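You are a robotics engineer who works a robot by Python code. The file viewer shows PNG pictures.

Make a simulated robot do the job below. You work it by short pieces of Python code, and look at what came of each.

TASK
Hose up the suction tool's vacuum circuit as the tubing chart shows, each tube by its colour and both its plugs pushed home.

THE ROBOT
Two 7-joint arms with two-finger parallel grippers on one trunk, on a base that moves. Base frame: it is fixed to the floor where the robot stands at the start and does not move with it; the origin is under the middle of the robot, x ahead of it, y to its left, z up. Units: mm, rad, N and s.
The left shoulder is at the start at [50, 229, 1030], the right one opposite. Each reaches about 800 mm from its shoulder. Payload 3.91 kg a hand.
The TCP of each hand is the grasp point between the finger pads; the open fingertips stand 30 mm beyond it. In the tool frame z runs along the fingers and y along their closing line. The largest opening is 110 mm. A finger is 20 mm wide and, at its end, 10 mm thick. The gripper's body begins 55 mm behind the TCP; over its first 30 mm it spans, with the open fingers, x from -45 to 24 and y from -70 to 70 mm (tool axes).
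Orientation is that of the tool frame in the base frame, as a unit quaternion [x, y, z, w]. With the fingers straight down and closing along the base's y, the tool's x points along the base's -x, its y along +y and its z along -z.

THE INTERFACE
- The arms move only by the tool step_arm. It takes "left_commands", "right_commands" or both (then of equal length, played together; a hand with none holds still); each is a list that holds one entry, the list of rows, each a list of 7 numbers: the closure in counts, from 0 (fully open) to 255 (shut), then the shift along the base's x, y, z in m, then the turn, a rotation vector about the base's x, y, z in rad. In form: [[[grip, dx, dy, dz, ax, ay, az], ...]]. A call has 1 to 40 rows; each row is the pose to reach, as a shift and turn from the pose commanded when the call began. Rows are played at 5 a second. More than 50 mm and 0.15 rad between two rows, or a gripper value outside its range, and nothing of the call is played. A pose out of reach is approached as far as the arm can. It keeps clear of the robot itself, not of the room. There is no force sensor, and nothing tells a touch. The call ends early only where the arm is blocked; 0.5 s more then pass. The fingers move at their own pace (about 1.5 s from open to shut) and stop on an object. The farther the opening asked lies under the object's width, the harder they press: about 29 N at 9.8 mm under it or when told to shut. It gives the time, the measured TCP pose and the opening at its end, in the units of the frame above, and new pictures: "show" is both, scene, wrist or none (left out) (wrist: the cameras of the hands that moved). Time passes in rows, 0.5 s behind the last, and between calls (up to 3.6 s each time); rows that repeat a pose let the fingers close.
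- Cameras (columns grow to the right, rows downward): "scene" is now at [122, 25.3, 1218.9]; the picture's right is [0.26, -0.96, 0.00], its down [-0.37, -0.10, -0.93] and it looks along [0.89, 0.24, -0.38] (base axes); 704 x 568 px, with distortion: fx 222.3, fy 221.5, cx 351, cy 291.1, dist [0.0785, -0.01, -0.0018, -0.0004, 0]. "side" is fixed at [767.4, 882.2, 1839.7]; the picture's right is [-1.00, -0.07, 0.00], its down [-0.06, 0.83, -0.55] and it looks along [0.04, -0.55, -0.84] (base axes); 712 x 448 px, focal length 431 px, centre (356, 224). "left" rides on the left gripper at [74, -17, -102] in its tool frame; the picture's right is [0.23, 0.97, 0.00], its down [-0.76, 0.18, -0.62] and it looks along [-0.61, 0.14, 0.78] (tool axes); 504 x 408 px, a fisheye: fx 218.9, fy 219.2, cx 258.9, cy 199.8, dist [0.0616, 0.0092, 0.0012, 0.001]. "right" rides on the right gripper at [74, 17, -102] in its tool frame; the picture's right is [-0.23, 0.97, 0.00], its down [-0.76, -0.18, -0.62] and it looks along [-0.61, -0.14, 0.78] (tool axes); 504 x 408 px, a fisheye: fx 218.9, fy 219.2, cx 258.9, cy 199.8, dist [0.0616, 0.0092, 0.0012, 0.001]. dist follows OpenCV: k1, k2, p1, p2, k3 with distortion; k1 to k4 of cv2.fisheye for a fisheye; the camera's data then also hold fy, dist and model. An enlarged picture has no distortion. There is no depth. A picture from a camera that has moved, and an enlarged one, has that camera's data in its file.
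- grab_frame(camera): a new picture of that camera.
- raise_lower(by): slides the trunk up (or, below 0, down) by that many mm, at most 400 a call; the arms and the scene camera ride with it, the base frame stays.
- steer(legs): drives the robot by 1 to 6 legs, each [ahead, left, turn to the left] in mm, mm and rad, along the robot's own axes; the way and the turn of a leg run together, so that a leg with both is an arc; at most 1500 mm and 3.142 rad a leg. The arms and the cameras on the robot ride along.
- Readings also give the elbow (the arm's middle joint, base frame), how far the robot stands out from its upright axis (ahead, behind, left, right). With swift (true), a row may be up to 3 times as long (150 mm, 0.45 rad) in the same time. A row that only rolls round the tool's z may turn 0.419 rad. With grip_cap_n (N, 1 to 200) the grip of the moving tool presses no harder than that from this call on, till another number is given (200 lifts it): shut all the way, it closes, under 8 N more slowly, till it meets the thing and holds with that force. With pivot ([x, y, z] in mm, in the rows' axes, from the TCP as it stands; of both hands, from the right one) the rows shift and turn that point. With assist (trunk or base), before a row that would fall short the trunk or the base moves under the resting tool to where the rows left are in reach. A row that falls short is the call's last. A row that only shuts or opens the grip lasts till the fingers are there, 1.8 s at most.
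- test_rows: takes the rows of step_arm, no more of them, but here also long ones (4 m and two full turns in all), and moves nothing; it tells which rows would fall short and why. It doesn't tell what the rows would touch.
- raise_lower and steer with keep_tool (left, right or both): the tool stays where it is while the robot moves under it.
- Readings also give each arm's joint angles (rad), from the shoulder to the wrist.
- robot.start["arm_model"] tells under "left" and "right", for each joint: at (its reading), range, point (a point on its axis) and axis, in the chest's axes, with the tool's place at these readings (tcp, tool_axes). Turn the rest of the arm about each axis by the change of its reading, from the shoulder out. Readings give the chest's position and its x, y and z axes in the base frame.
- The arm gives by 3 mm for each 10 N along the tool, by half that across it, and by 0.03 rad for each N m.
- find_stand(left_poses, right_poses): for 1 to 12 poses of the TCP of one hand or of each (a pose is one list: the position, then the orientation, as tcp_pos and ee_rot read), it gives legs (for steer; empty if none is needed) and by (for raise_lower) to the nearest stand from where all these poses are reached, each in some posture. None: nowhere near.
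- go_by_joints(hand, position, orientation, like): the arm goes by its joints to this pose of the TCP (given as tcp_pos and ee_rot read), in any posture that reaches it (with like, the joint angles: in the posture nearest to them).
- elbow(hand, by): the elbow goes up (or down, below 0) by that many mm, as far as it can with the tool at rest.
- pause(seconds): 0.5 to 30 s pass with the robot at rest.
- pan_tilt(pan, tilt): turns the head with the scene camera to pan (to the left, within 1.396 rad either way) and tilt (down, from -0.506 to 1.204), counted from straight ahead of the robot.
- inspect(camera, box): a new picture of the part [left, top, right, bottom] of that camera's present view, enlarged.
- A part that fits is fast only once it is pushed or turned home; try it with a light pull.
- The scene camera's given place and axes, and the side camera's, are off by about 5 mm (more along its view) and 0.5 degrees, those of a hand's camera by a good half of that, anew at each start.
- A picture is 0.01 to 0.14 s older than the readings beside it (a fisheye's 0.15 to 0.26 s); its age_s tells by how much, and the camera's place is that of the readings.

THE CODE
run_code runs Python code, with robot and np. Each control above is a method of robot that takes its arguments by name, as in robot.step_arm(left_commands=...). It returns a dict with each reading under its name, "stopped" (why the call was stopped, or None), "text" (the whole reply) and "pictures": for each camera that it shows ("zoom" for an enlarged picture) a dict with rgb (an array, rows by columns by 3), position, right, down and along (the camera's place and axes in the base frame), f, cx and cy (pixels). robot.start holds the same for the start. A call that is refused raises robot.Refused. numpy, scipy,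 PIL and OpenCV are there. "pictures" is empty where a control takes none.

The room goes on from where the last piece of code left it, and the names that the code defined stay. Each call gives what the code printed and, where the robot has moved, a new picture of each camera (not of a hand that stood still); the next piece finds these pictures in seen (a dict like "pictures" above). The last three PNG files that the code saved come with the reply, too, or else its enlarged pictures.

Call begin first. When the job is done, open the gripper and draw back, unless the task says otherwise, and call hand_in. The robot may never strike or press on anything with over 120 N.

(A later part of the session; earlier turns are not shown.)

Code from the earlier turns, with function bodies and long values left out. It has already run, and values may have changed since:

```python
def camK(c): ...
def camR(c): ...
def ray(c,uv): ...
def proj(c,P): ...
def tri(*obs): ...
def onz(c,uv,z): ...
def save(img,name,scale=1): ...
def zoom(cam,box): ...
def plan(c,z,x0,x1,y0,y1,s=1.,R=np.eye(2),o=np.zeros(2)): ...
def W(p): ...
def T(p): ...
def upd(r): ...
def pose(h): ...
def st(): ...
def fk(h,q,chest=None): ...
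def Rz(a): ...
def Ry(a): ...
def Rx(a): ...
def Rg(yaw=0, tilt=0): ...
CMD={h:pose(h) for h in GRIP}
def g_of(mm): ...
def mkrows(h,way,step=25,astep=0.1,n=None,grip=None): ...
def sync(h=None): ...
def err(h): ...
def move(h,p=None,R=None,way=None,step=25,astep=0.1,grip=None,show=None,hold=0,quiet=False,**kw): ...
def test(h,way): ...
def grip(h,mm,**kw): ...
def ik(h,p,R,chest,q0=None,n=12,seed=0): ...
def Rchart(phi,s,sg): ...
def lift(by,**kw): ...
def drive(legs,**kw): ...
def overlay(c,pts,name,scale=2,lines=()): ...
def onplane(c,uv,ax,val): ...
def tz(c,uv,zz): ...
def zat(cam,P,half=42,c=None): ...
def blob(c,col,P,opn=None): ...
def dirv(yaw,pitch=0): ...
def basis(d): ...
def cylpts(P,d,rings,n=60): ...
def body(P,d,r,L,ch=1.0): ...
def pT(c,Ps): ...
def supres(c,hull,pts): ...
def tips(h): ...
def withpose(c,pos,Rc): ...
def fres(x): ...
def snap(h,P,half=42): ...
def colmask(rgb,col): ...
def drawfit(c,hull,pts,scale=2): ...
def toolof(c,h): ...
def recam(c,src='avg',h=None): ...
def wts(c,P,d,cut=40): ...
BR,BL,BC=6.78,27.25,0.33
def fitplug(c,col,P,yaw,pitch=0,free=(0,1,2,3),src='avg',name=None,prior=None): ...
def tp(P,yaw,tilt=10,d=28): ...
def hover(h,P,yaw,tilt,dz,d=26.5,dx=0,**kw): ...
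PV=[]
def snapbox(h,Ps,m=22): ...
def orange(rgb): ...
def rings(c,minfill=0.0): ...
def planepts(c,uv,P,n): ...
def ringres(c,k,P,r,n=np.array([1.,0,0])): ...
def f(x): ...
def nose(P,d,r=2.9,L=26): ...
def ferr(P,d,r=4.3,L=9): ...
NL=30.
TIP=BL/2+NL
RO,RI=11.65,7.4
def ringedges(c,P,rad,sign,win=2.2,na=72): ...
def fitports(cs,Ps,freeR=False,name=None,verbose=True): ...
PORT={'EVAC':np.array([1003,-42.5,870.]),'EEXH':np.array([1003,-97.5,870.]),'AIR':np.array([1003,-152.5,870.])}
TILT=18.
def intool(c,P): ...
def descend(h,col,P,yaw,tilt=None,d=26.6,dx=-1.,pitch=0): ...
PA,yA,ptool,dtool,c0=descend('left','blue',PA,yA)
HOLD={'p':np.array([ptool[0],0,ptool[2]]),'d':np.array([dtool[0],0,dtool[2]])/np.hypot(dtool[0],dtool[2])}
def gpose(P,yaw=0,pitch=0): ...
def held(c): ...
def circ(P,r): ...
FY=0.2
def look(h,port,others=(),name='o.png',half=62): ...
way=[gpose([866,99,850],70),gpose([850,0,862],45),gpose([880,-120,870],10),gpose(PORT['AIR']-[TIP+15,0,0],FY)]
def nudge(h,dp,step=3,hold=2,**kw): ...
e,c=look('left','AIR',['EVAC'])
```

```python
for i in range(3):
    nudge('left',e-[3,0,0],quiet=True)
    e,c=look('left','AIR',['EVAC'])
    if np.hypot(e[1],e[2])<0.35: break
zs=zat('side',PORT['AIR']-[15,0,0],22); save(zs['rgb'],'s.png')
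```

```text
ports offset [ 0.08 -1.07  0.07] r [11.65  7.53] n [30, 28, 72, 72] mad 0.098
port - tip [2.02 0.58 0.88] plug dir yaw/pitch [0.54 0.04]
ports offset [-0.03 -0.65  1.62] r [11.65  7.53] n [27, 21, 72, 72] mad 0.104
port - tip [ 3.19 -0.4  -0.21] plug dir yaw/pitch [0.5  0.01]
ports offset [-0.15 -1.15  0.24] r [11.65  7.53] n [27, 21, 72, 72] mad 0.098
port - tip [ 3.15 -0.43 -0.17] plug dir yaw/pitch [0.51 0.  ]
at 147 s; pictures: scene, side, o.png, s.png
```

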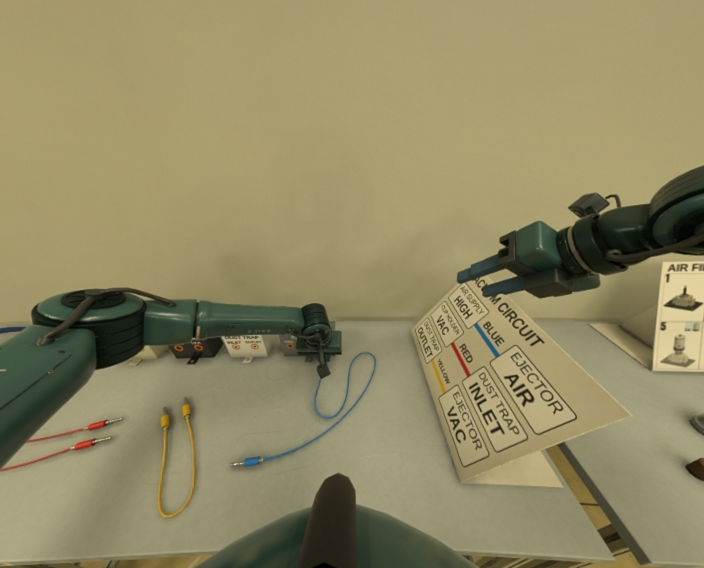

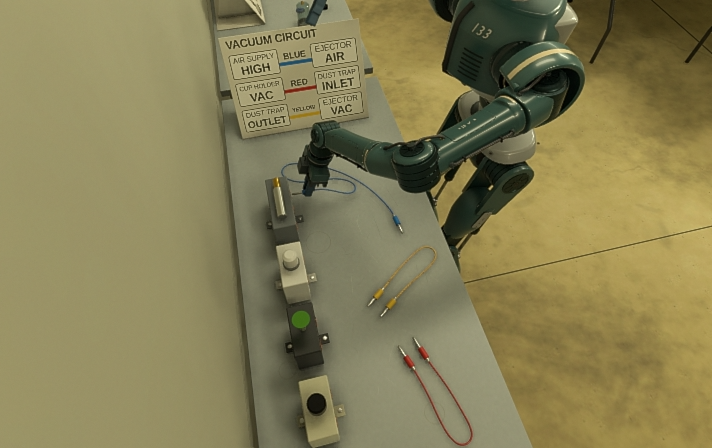

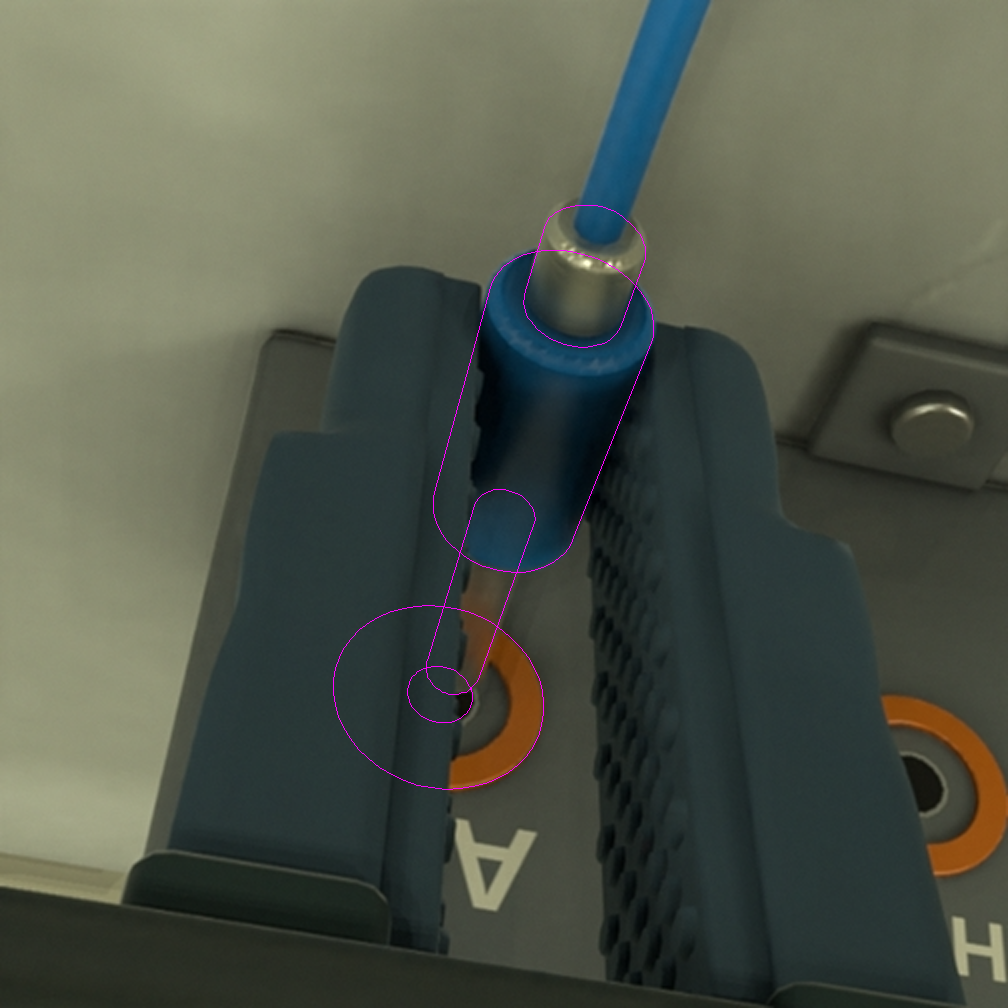

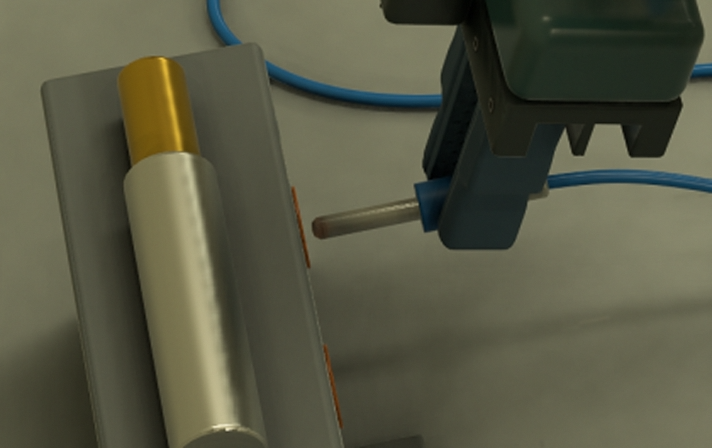

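```python
nudge('left',[5,-0.3,0.2],step=1.5)
e,c=look('left','AIR',['EVAC'])
nudge('left',[7,0,0],step=1.5)
e,c=look('left','AIR',['EVAC'])
zs=zat('side',PORT['AIR']-[15,0,0],22); save(zs['rgb'],'s.png')
```

```text
left at [ 952.8 -153.5  895.1] err [ 0.2 -0.8  0. ] [0.002 0.001 0.006] gap 12.5 q [ 1.44  0.35 -1.9   1.43 -1.97  1.07 -1.88]
ports offset [ 0.3  -0.71 -0.79] r [11.65  7.53] n [30, 27, 72, 72] mad 0.08
port - tip [-1.58  0.72 -0.8 ] plug dir yaw/pitch [0.49 0.05]
left at [ 958.1 -152.4  895.7] err [-1.5  0.4  0.6] [0.002 0.001 0.006] gap 12.5 q [ 1.44  0.34 -1.89  1.4  -1.96  1.06 -1.91]
ports offset [-0.53  0.15 -0.53] r [11.65  7.53] n [28, 28, 72, 72] mad 0.119
port - tip [-8.32  0.4  -0.9 ] plug dir yaw/pitch [ 0.64 -0.03]
at 150 s; pictures: scene, left, side, o.png, s.png
```

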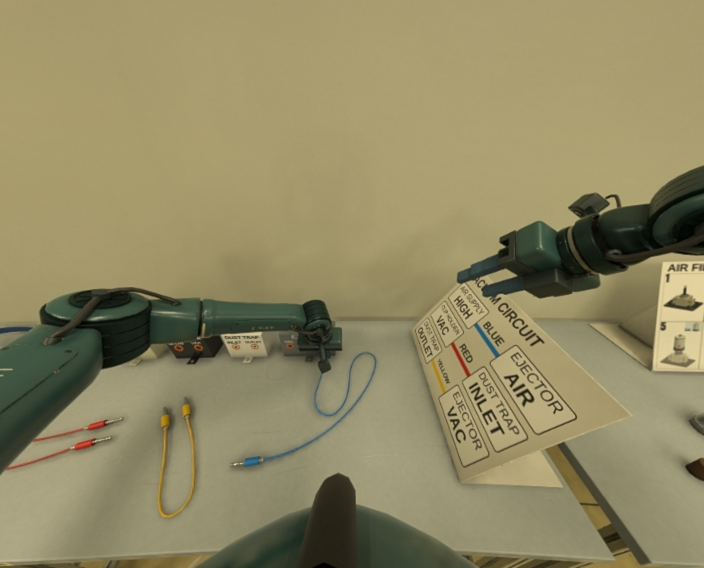

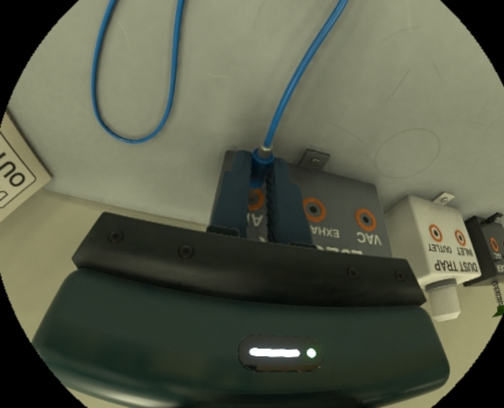

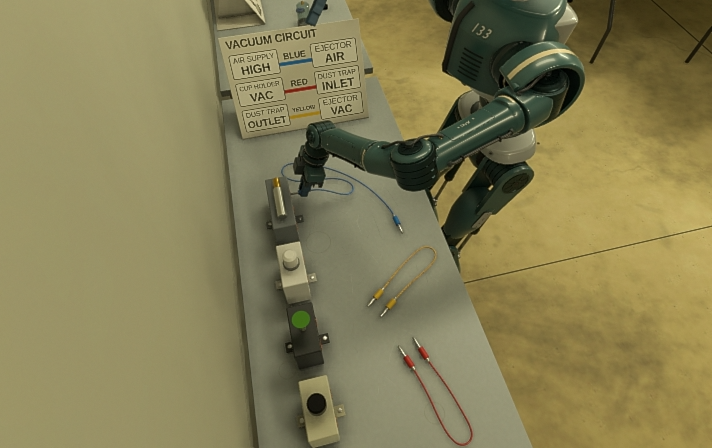

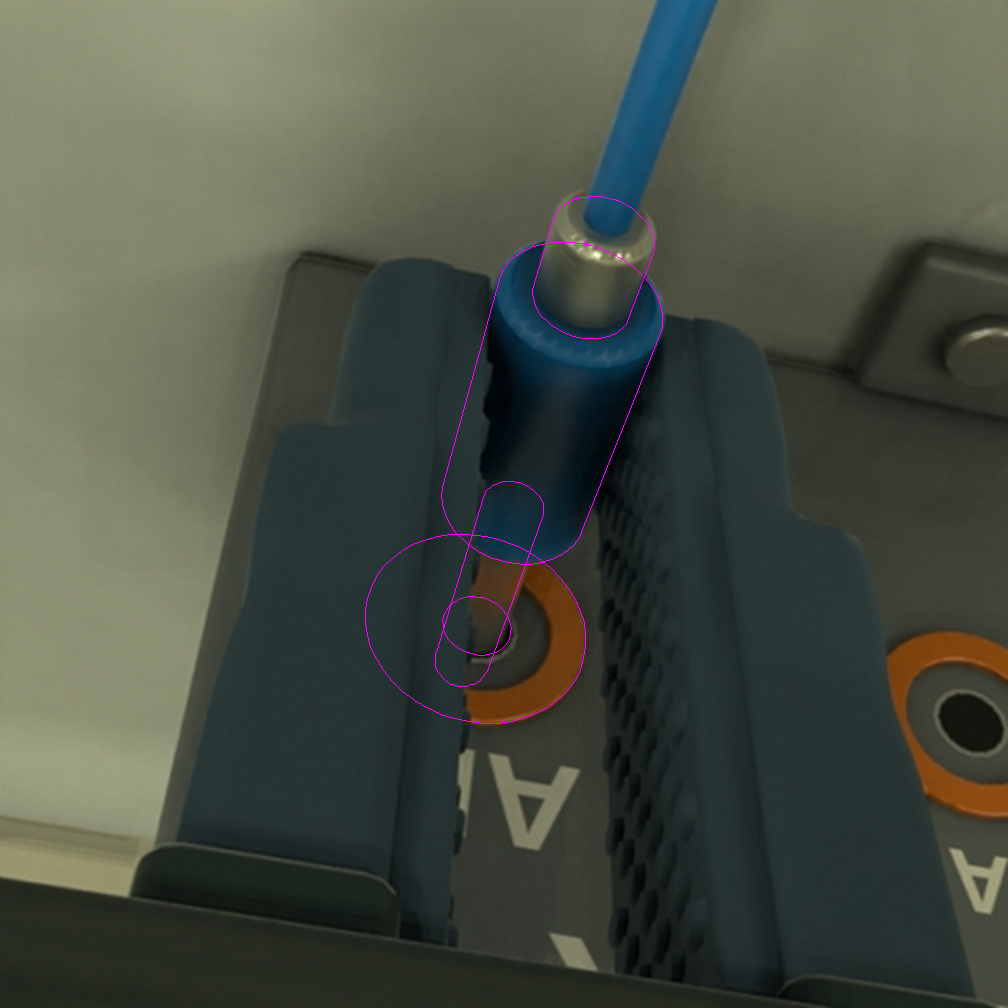

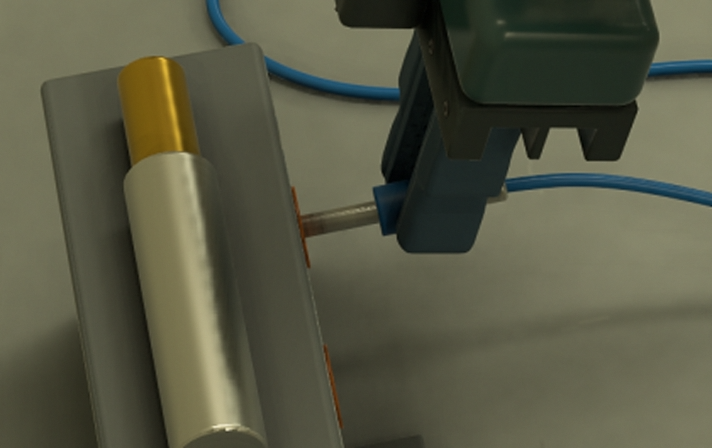

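```python
def cmddepth(h,port):
    p,R=CMD[h]; return (p+R@(HOLD['p']+TIP*HOLD['d']))[0]-PORT[port][0]
for du in (7,6,4,3):
    nudge('left',[du,0.4*e[1],0.5*e[2]],step=1.5,quiet=True)
    e,c=look('left','AIR',['EVAC']); print('   commanded depth',round(cmddepth('left','AIR'),1),'seen',round(-e[0],1))
    if cmddepth('left','AIR')+e[0]>3: break
zs=zat('side',PORT['AIR']-[15,0,0],22); save(zs['rgb'],'s.png')
```

```text
ports offset [ 0.73  0.18 -1.32] r [11.65  7.53] n [17, 28, 72, 72] mad 0.09
port - tip [-13.89   0.43  -1.1 ] plug dir yaw/pitch [0.51 0.  ]
   commanded depth 15.4 seen 13.9
ports offset [ 0.08  0.03 -0.64] r [11.65  7.53] n [13, 23, 72, 72] mad 0.092
port - tip [-18.27   0.43  -1.02] plug dir yaw/pitch [ 0.48 -0.25]
   commanded depth 21.4 seen 18.3
at 153 s; pictures: scene, left, side, o.png, s.png
```

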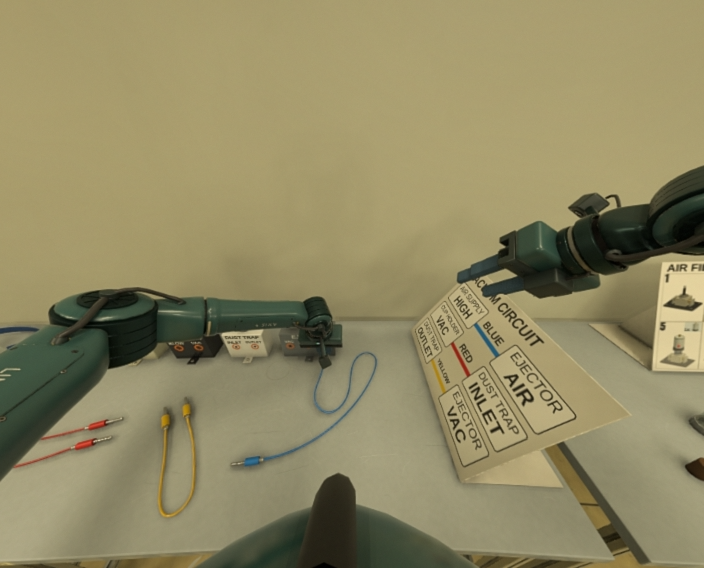

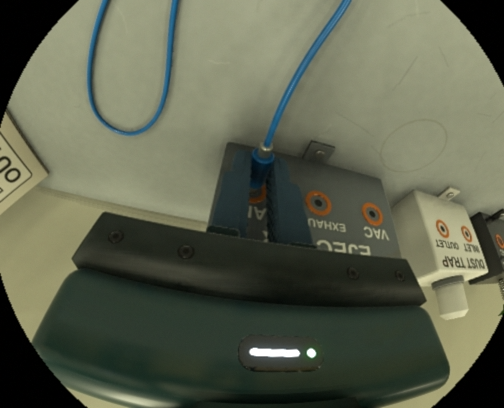

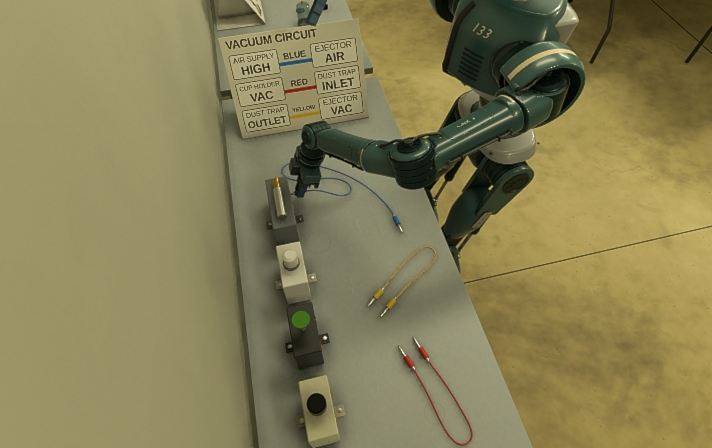

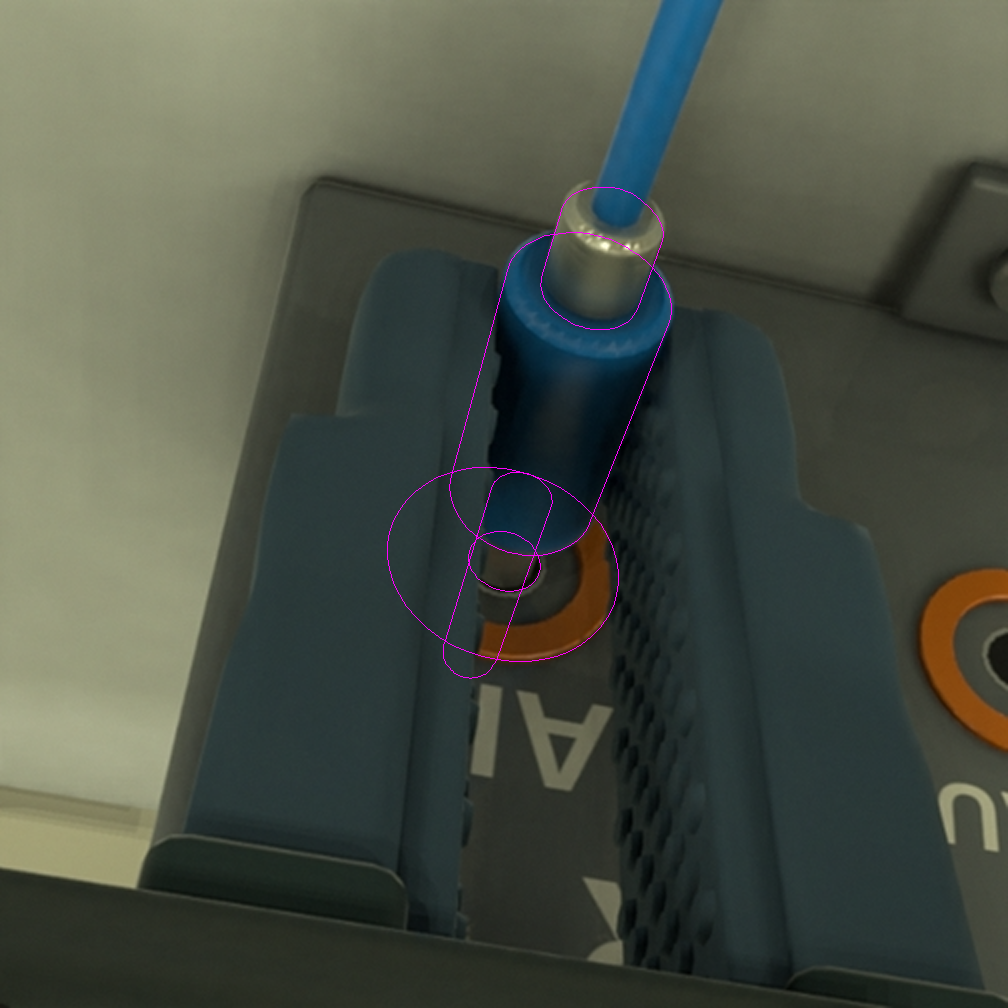

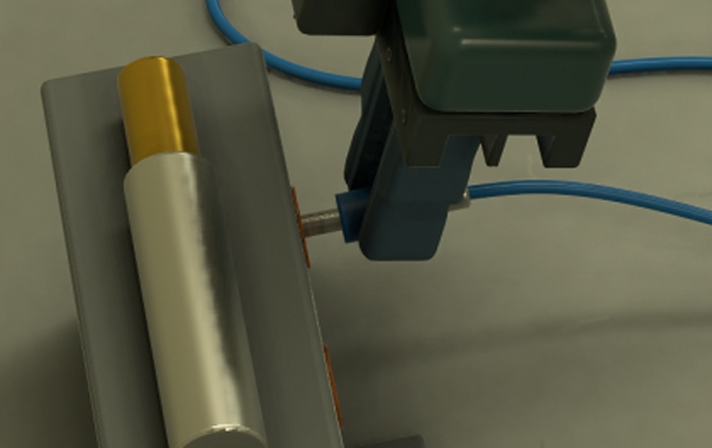

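```python
nudge('left',[2,-0.2,0.8],step=1,quiet=True)
e,c=look('left','AIR',['EVAC']); print('   commanded depth',round(cmddepth('left','AIR'),1),'seen',round(-e[0],1))
for du in (3,3,3):
    if cmddepth('left','AIR')+e[0]>5.5: break
    nudge('left',[du,0,0],step=1.5,quiet=True)
    e,c=look('left','AIR',['EVAC']); print('   commanded depth',round(cmddepth('left','AIR'),1),'seen',round(-e[0],1))
zs=zat('side',PORT['AIR']-[15,0,0],22); save(zs['rgb'],'s.png')
```

```text
ports offset [ 0.12  0.25 -0.4 ] r [11.65  7.53] n [13, 22, 72, 72] mad 0.112
port - tip [-18.98   0.45  -1.12] plug dir yaw/pitch [ 0.66 -0.57]
   commanded depth 23.4 seen 19.0
ports offset [0.85 0.56 0.3 ] r [11.65  7.53] n [11, 19, 72, 72] mad 0.102
port - tip [-21.26   0.37  -0.88] plug dir yaw/pitch [ 0.66 -0.58]
   commanded depth 26.4 seen 21.3
ports offset [0.24 0.43 0.11] r [11.65  7.53] n [10, 20, 72, 72] mad 0.129
port - tip [-26.18   0.36  -1.05] plug dir yaw/pitch [ 0.58 -0.44]
   commanded depth 29.4 seen 26.2
ports offset [-0.18  0.51  0.07] r [11.65  7.53] n [11, 5, 72, 72] mad 0.127
port - tip [-28.84   0.25  -1.  ] plug dir yaw/pitch [ 0.61 -0.43]
   commanded depth 32.4 seen 28.8
at 157 s; pictures: scene, left, side, o.png, s.png
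```

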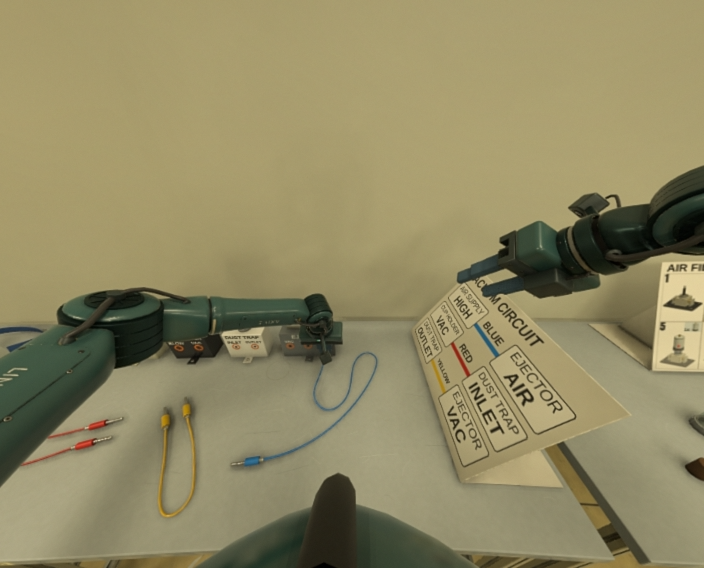

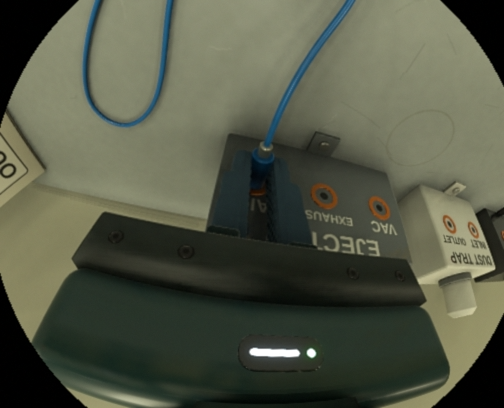

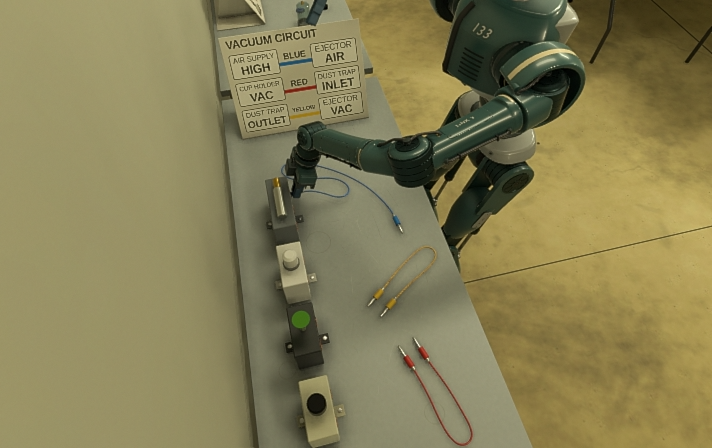

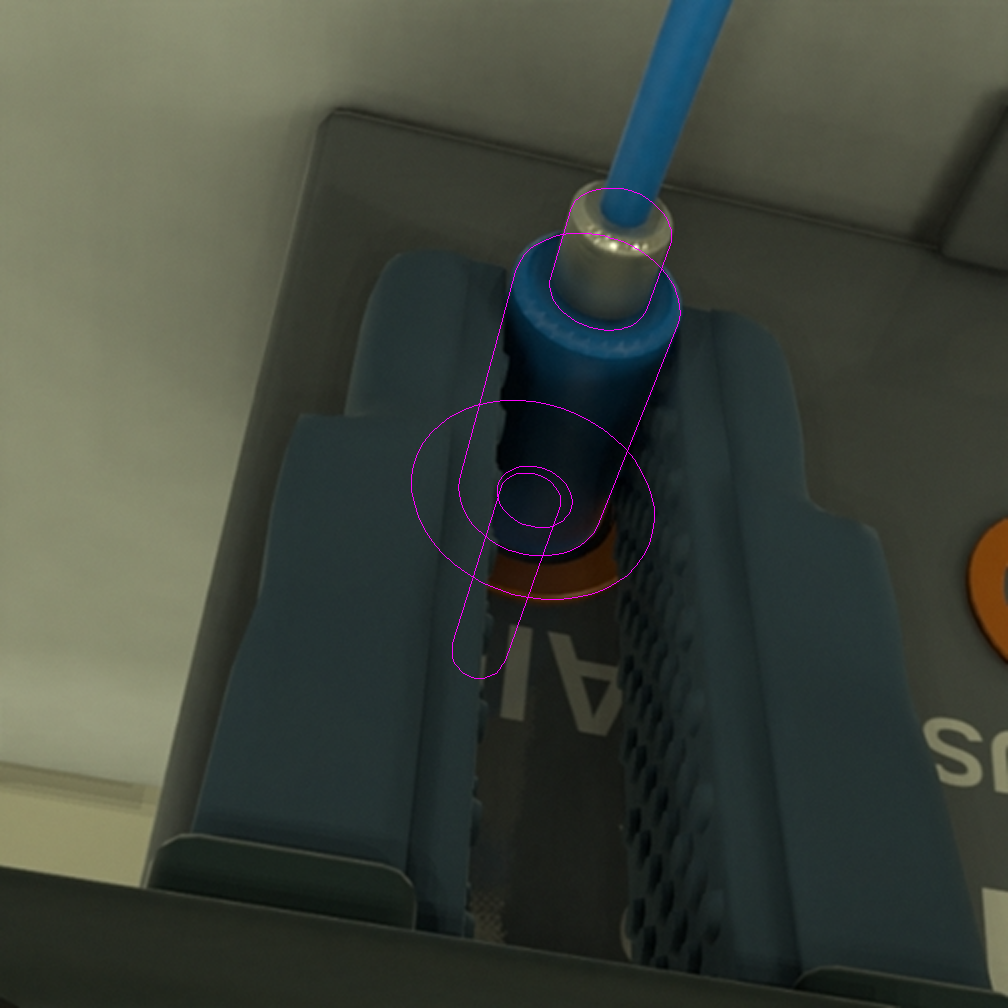

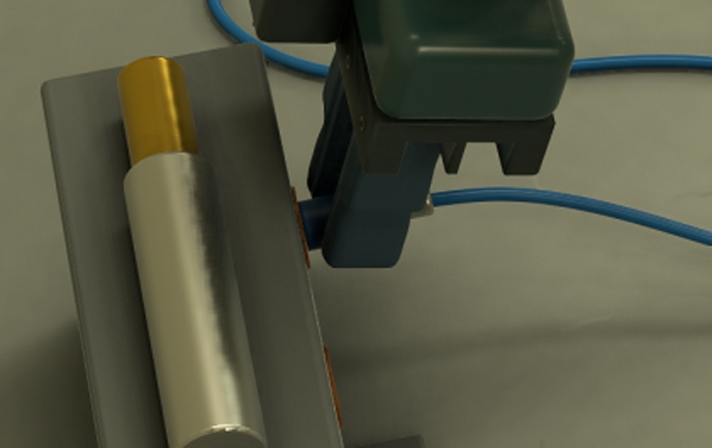

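```python
for du in (2,2,1.5):
    if cmddepth('left','AIR')+e[0]>6.5: break
    nudge('left',[du,0,0],step=1,quiet=True)
    e,c=look('left','AIR',['EVAC']); print('   commanded depth',round(cmddepth('left','AIR'),1),'seen',round(-e[0],1))
zs=zat('side',PORT['AIR']-[15,0,0],22); save(zs['rgb'],'s.png')
```

```text
ports offset [ 0.69  0.15 -1.69] r [11.65  7.53] n [6, 72, 72] mad 0.116
port - tip [-29.61   0.32  -0.97] plug dir yaw/pitch [ 0.48 -0.37]
   commanded depth 34.4 seen 29.6
ports offset [ 0.38 -0.09 -1.31] r [11.65  7.53] n [6, 72, 72] mad 0.112
port - tip [-29.63   0.3   -0.85] plug dir yaw/pitch [ 0.43 -0.57]
   commanded depth 36.4 seen 29.6
at 159 s; pictures: scene, side, o.png, s.png
```

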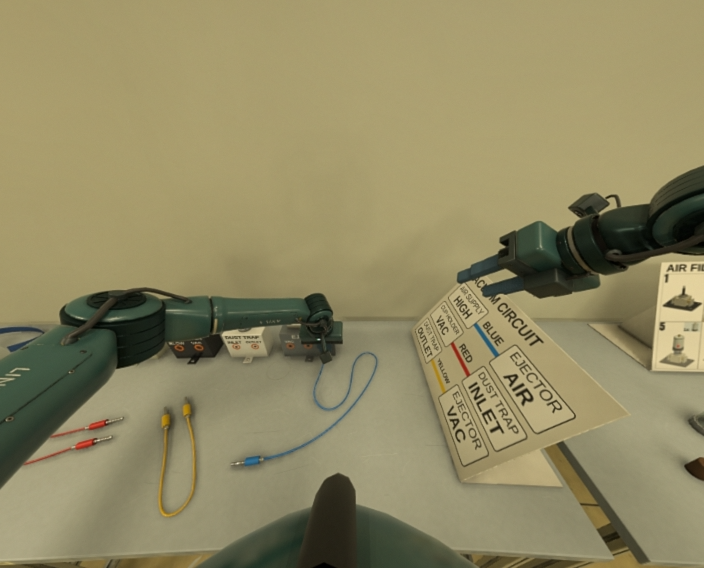

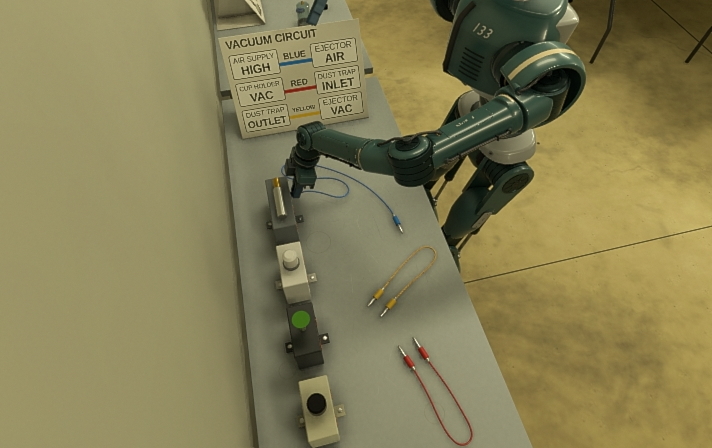

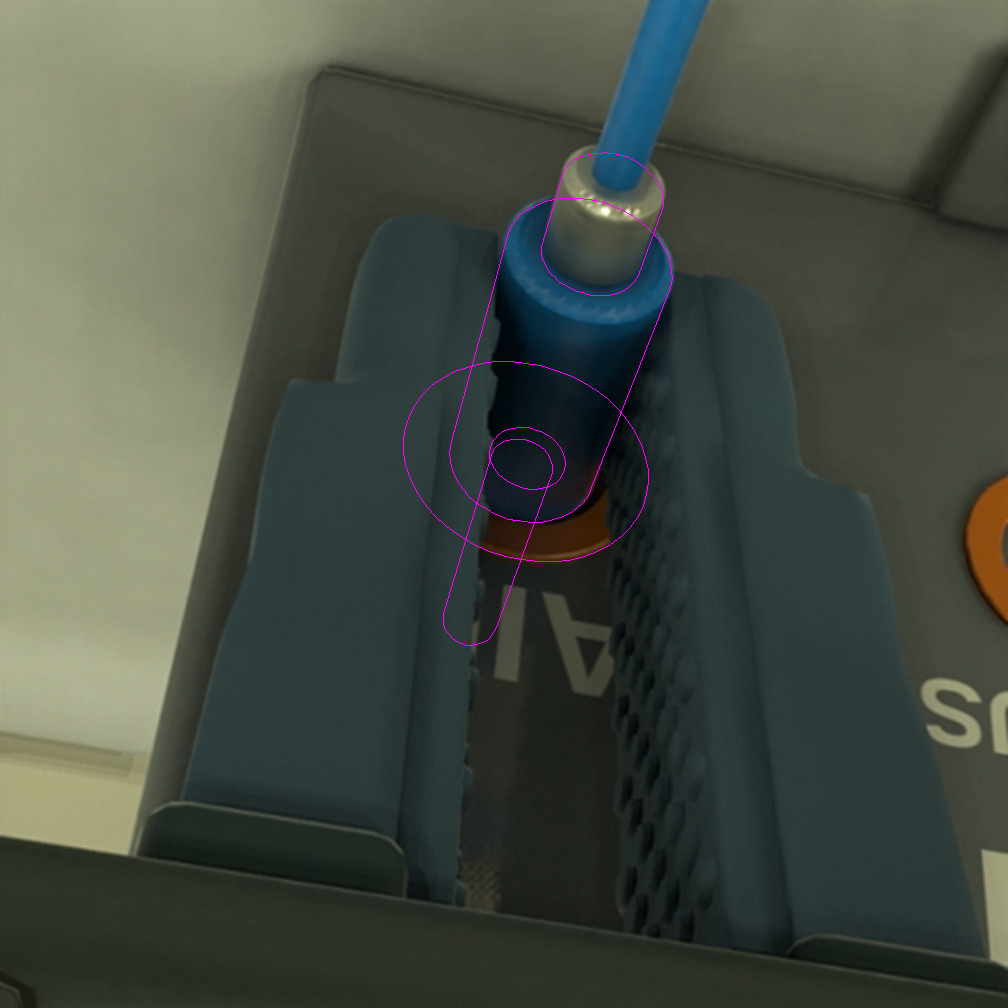

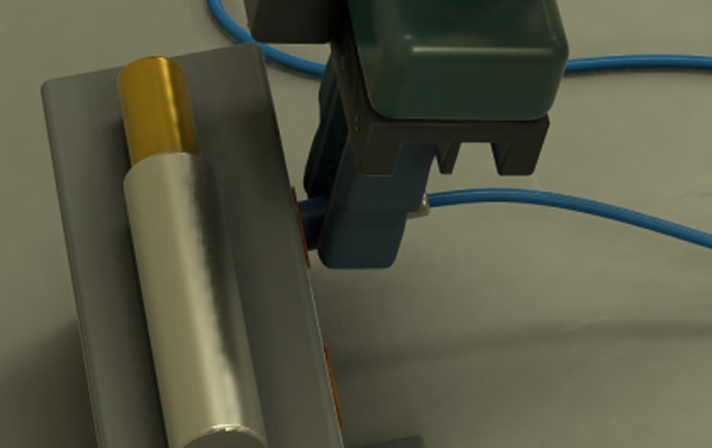

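```python
def todepth(h,port,dep,others,step=1.5,name='o.png'):
    nudge(h,[dep-cmddepth(h,port),0,0],step=step,quiet=True)
    e,c=look(h,port,others,name=name); print('   commanded depth',round(cmddepth(h,port),1),'seen',round(-e[0],1)); return e
for dep in (30,27.5,33.5,30): e=todepth('left','AIR',dep,['EVAC'])
grip('left',16,quiet=True); grip('left',30,quiet=True)
move('left',way=[(CMD['left'][0]+[-6,0,15],None),(CMD['left'][0]+[-25,0,50],None)],step=8,hold=2)
c=snap('left',[989,-152.5,870],45)
off=fitports(recam(c),[PORT['AIR']]); P,y,pi=fitplug(c,'blue',[989,-152.5,870],0,name='o.png'); print('sleeve front to ring plane',(PORT['AIR']+off-P-[BL/2,0,0]).round(2))
zs=zat('side',PORT['AIR']-[15,0,0],22); save(zs['rgb'],'s.png')
```

```text
ports offset [-0.32  0.02 -0.83] r [11.65  7.53] n [8, 72, 72] mad 0.116
port - tip [-30.03  -0.01  -0.71] plug dir yaw/pitch [0.47 0.05]
   commanded depth 30.0 seen 30.0
ports offset [-0.47 -0.44 -0.91] r [11.65  7.53] n [11, 72, 72] mad 0.116
port - tip [-30.03  -0.09  -0.86] plug dir yaw/pitch [0.63 0.32]
   commanded depth 27.5 seen 30.0
ports offset [ 0.6  -0.24 -1.41] r [11.65  7.53] n [10, 72, 72] mad 0.129
port - tip [-29.8    0.17  -0.92] plug dir yaw/pitch [ 0.62 -0.38]
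   commanded depth 33.5 seen 29.8
ports offset [ 0.41 -0.56 -1.11] r [11.65  7.53] n [11, 72, 72] mad 0.116
port - tip [-30.06  -0.18  -0.8 ] plug dir yaw/pitch [0.53 0.07]
   commanded depth 30.0 seen 30.1
left at [ 955.9 -153.   946.3] err [-0.2 -0.4  1.4] [-0.001 -0.001 -0.005] gap 29.5 q [ 1.52  0.38 -1.85  1.48 -1.9   1.14 -1.92]
ports offset [-0.02 -0.42  0.43] r [11.65  7.53] n [55] mad 0.066
blue P [ 987.9 -153.4  872.3] yaw/pitch [0.8 0. ] res 0.073 in tool [-6.7  0.3 80.5]
sleeve front to ring plane [ 1.47  0.46 -1.91]
at 167 s; pictures: scene, left, side, o.png, s.png
```

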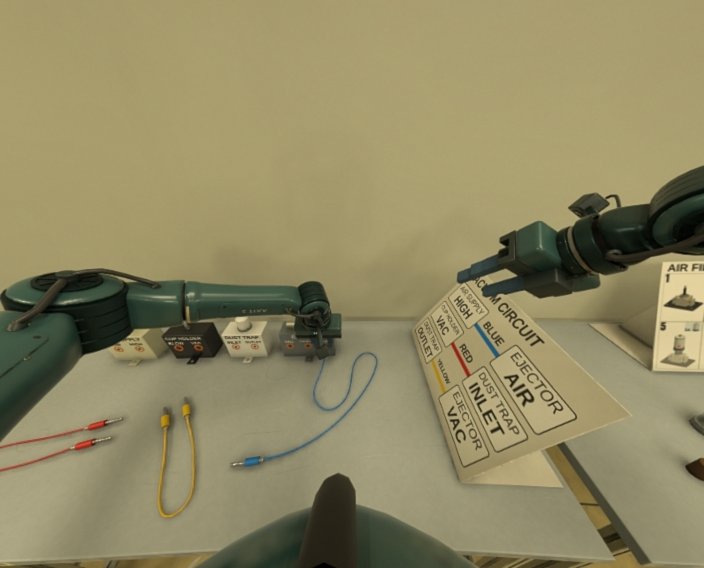

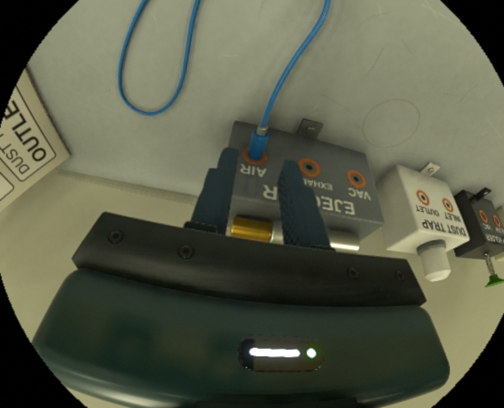

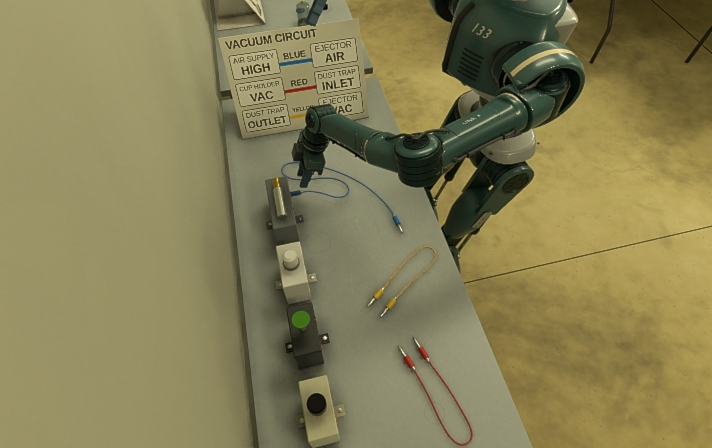

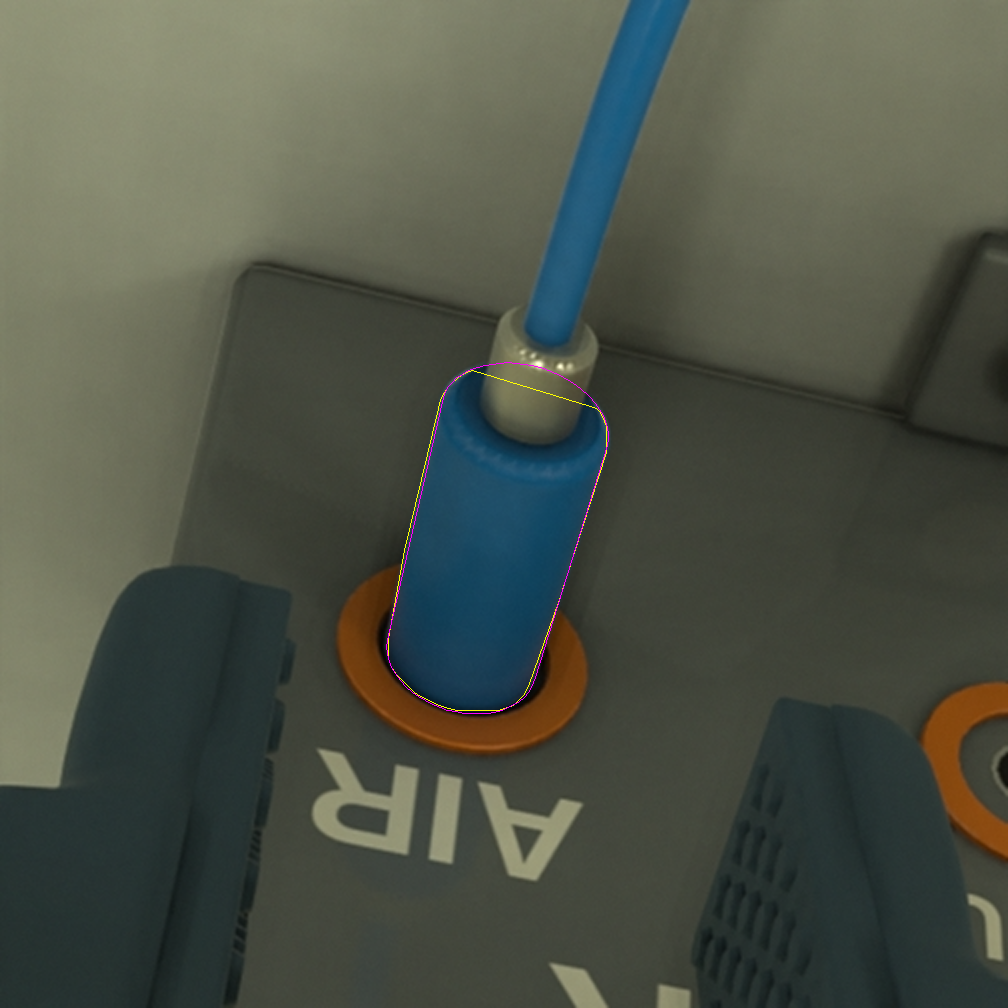

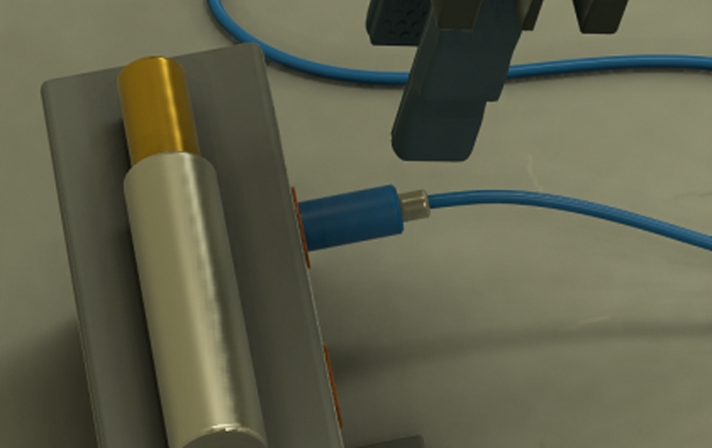

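```python
move('left',way=[([900,-100,960],Rg(0,20)),([880,60,945],Rg(0,20))],grip=g_of(105))
drive([[0,200,0]])
PORT.update({'OUTLET':np.array([1003,66,870.]),'INLET':np.array([1003,121,870.]),'CVAC':np.array([1003,232.5,870.]),'BLOW':np.array([1003,287.5,870.]),'HIGH':np.array([1003,399,870.]),'LOW':np.array([1003,454,870.])})
SUR={}
ims=[]
for a,b in (('OUTLET','INLET'),('CVAC','BLOW'),('HIGH','LOW')):
    vm=(PORT[a][1]+PORT[b][1])/2
    for du,dv in ((915,-8),(935,2)):
        move('left',[du,vm+dv,905],Rg(0,22),hold=3,quiet=True); c=snapbox('left',[PORT[a],PORT[b]],26); cc=recam(c)
        qs=[onplane(cc,ce,0,1003) for ce,k in rings(cc)]; print(a,np.round(qs,1).tolist())
        o0=np.mean([q-min((PORT[a],PORT[b]),key=lambda P:abs(P[1]-q[1])) for q in qs],0)
        o=o0+fitports(cc,[PORT[a]+o0,PORT[b]+o0]); SUR.setdefault((a,b),[]).append(o); print('  total',o)
    ims.append(c['rgb'][::-1,::-1])
save(np.hstack(ims),'o.png'); st()
```

```text
left at [882.1  61.3 948. ] err [2.1 1.3 3. ] [-0.003  0.004 -0.001] gap 104.6 q [ 1.58  1.08 -1.96  1.92 -2.01  1.   -2.14]
OUTLET [[1003.0, 120.7, 871.0], [1003.0, 65.0, 871.1]]
ports offset [-0.58  0.02 -0.02] r [11.65  7.53] n [72, 72, 72, 72] mad 0.17
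  total [-0.585 -0.611  1.058]
OUTLET [[1003.0, 120.5, 869.7], [1003.0, 64.4, 869.9]]
ports offset [-1.63 -0.06  0.59] r [11.65  7.53] n [72, 72, 72, 72] mad 0.161
  total [-1.629 -1.11   0.382]
CVAC [[1003.0, 285.5, 869.9], [1003.0, 229.6, 870.0]]
ports offset [-2.53 -0.26  0.99] r [11.65  7.53] n [72, 72, 72, 72] mad 0.179
  total [-2.526 -2.722  0.97 ]
CVAC [[1003.0, 285.4, 869.6], [1003.0, 229.2, 869.7]]
ports offset [-3.43 -0.19  1.63] r [11.65  7.53] n [72, 72, 72, 72] mad 0.18
  total [-3.433 -2.893  1.244]
HIGH [[1003.0, 449.5, 869.4], [1003.0, 393.6, 869.4]]
ports offset [-1.57 -0.07  0.52] r [11.65  7.53] n [72, 72, 72, 72] mad 0.142
  total [-1.574 -5.009 -0.133]
HIGH [[1003.0, 449.8, 868.9], [1003.0, 393.8, 869.0]]
ports offset [-1.9  -0.03  0.77] r [11.65  7.53] n [72, 72, 72, 72] mad 0.124
  total [-1.901 -4.713 -0.276]
left [933.9 427.9 906. ] z [ 0.376  0.    -0.927] y [0.001 1.    0.001] gap 104.6 q [ 1.43  1.16 -1.9   1.39 -1.67  0.73 -2.84] elb [ 593.  466. 1216.]
right [ 848.2 -268.4 1199.1] z [ 0.569  0.418 -0.708] y [ 0.012 -0.865 -0.501] gap 49.7 q [ 2.07  1.35 -1.78  2.22 -1.52  0.97  1.09] elb [ 537. -565. 1284.]
chest [ 409.4  -38.1 1244.2] hd 0.3129 out [546.0, 295.0, 567.0, 591.0] t 181.5
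at 182 s; pictures: scene, right, left, side, o.png
```

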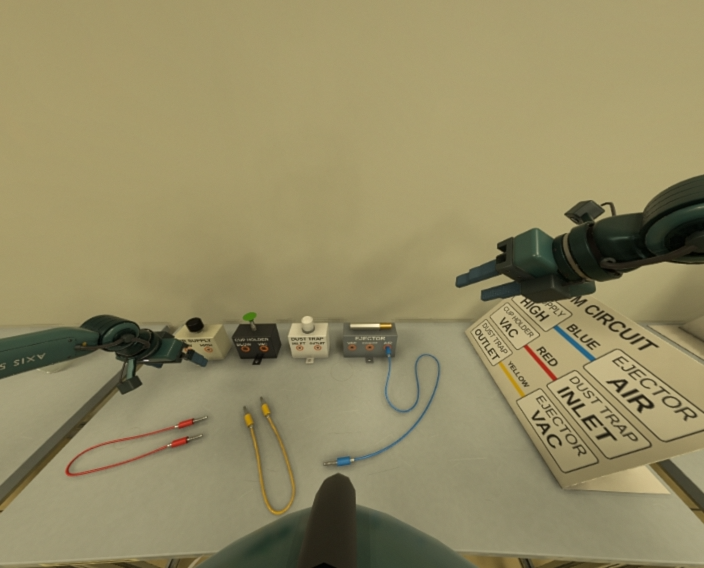

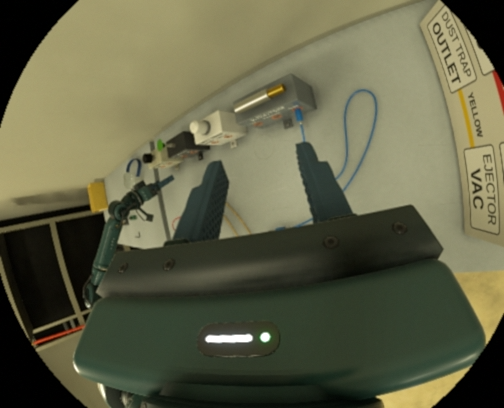

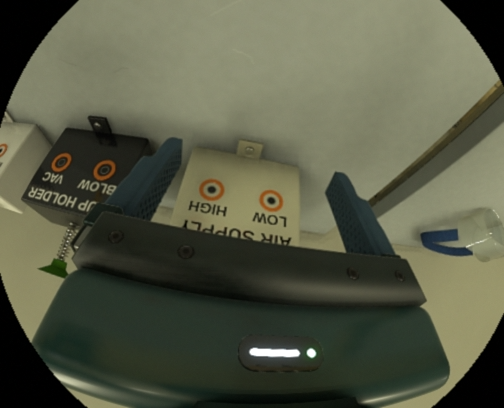

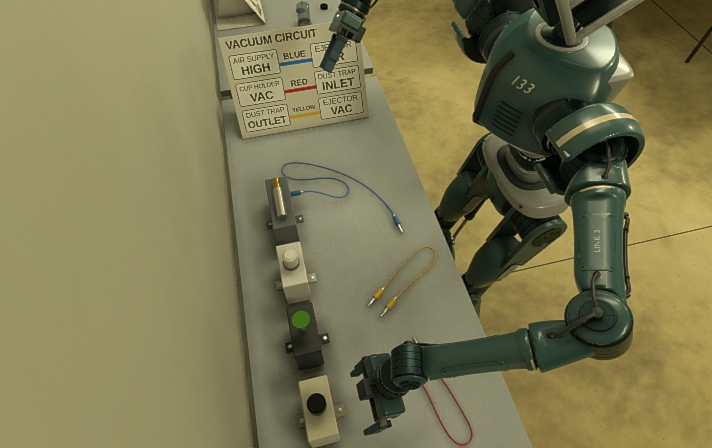

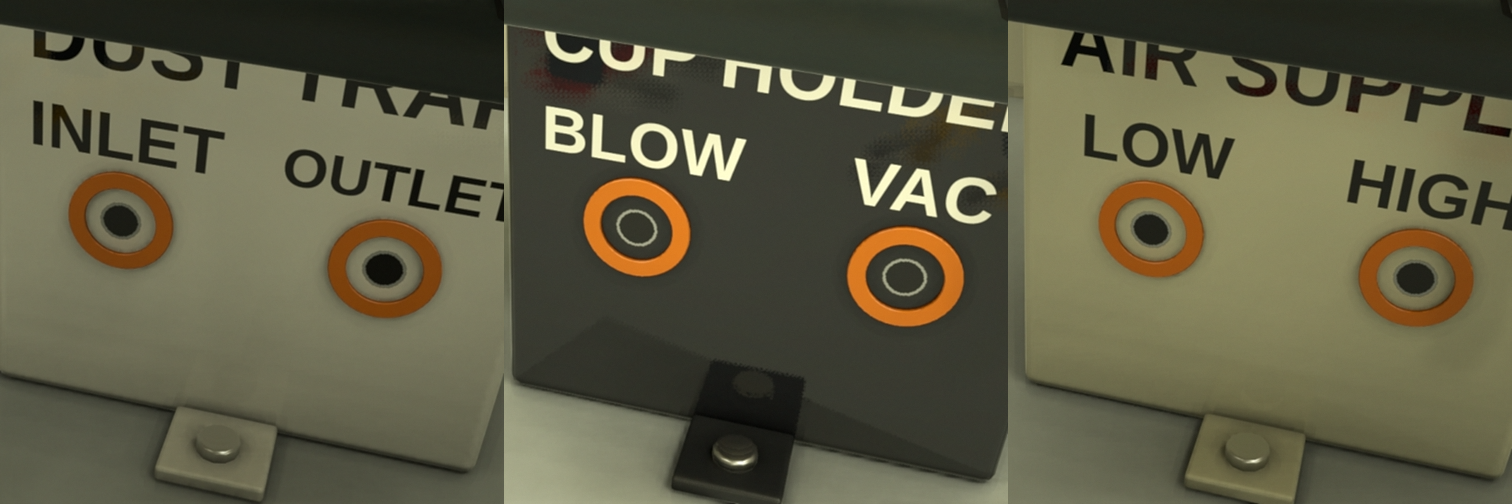

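```python
for (a,b) in (('HIGH','LOW'),('CVAC','BLOW'),('OUTLET','INLET')):
    o=np.mean(SUR[(a,b)],0); vm=(PORT[a][1]+PORT[b][1])/2+o[1]
    move('left',[935,vm,905],Rg(0,22),hold=3,quiet=True); c=snapbox('left',[PORT[a]+o,PORT[b]+o],26); cc=recam(c); SUR[a]=cc
    for sp in (55,56):
        Ps=[np.array([1003,vm-sp/2,870]),np.array([1003,vm+sp/2,870])]
        print(a,sp,end=' '); fitports(cc,Ps,freeR=True)
for sp in (55,56):
    print('ej',sp,end=' '); fitports(recam(PV[1]),[np.array([1003,-97.5-sp,870]),np.array([1003,-97.5,870])],freeR=True)
```

```text
HIGH 55 ports offset [-3.11  0.1   1.27] r [11.29  7.6 ] n [72, 72, 72, 72] mad 0.054
HIGH 56 ports offset [-0.06  0.44 -0.54] r [11.5   7.74] n [72, 72, 72, 72] mad 0.055
CVAC 55 ports offset [-2.95  0.35  1.67] r [11.68  7.2 ] n [72, 72, 72, 72] mad 0.084
CVAC 56 ports offset [ 0.13  0.65 -0.14] r [11.89  7.33] n [72, 72, 72, 72] mad 0.086
OUTLET 55 ports offset [-3.06 -0.77  1.66] r [11.29  7.61] n [72, 72, 72, 72] mad 0.047
OUTLET 56 ports offset [ 0.01 -0.47 -0.11] r [11.49  7.75] n [72, 72, 72, 72] mad 0.047
ej 55 ports offset [-0.5  -0.35 -0.63] r [11.69  7.51] n [72, 72, 72, 72] mad 0.063
ej 56 ports offset [ 2.64  0.92 -2.44] r [11.9   7.65] n [72, 72, 72, 72] mad 0.064
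at 187 s; pictures: scene, left, side, 337_zoom.png, 340_zoom.png, 343_zoom.png
```

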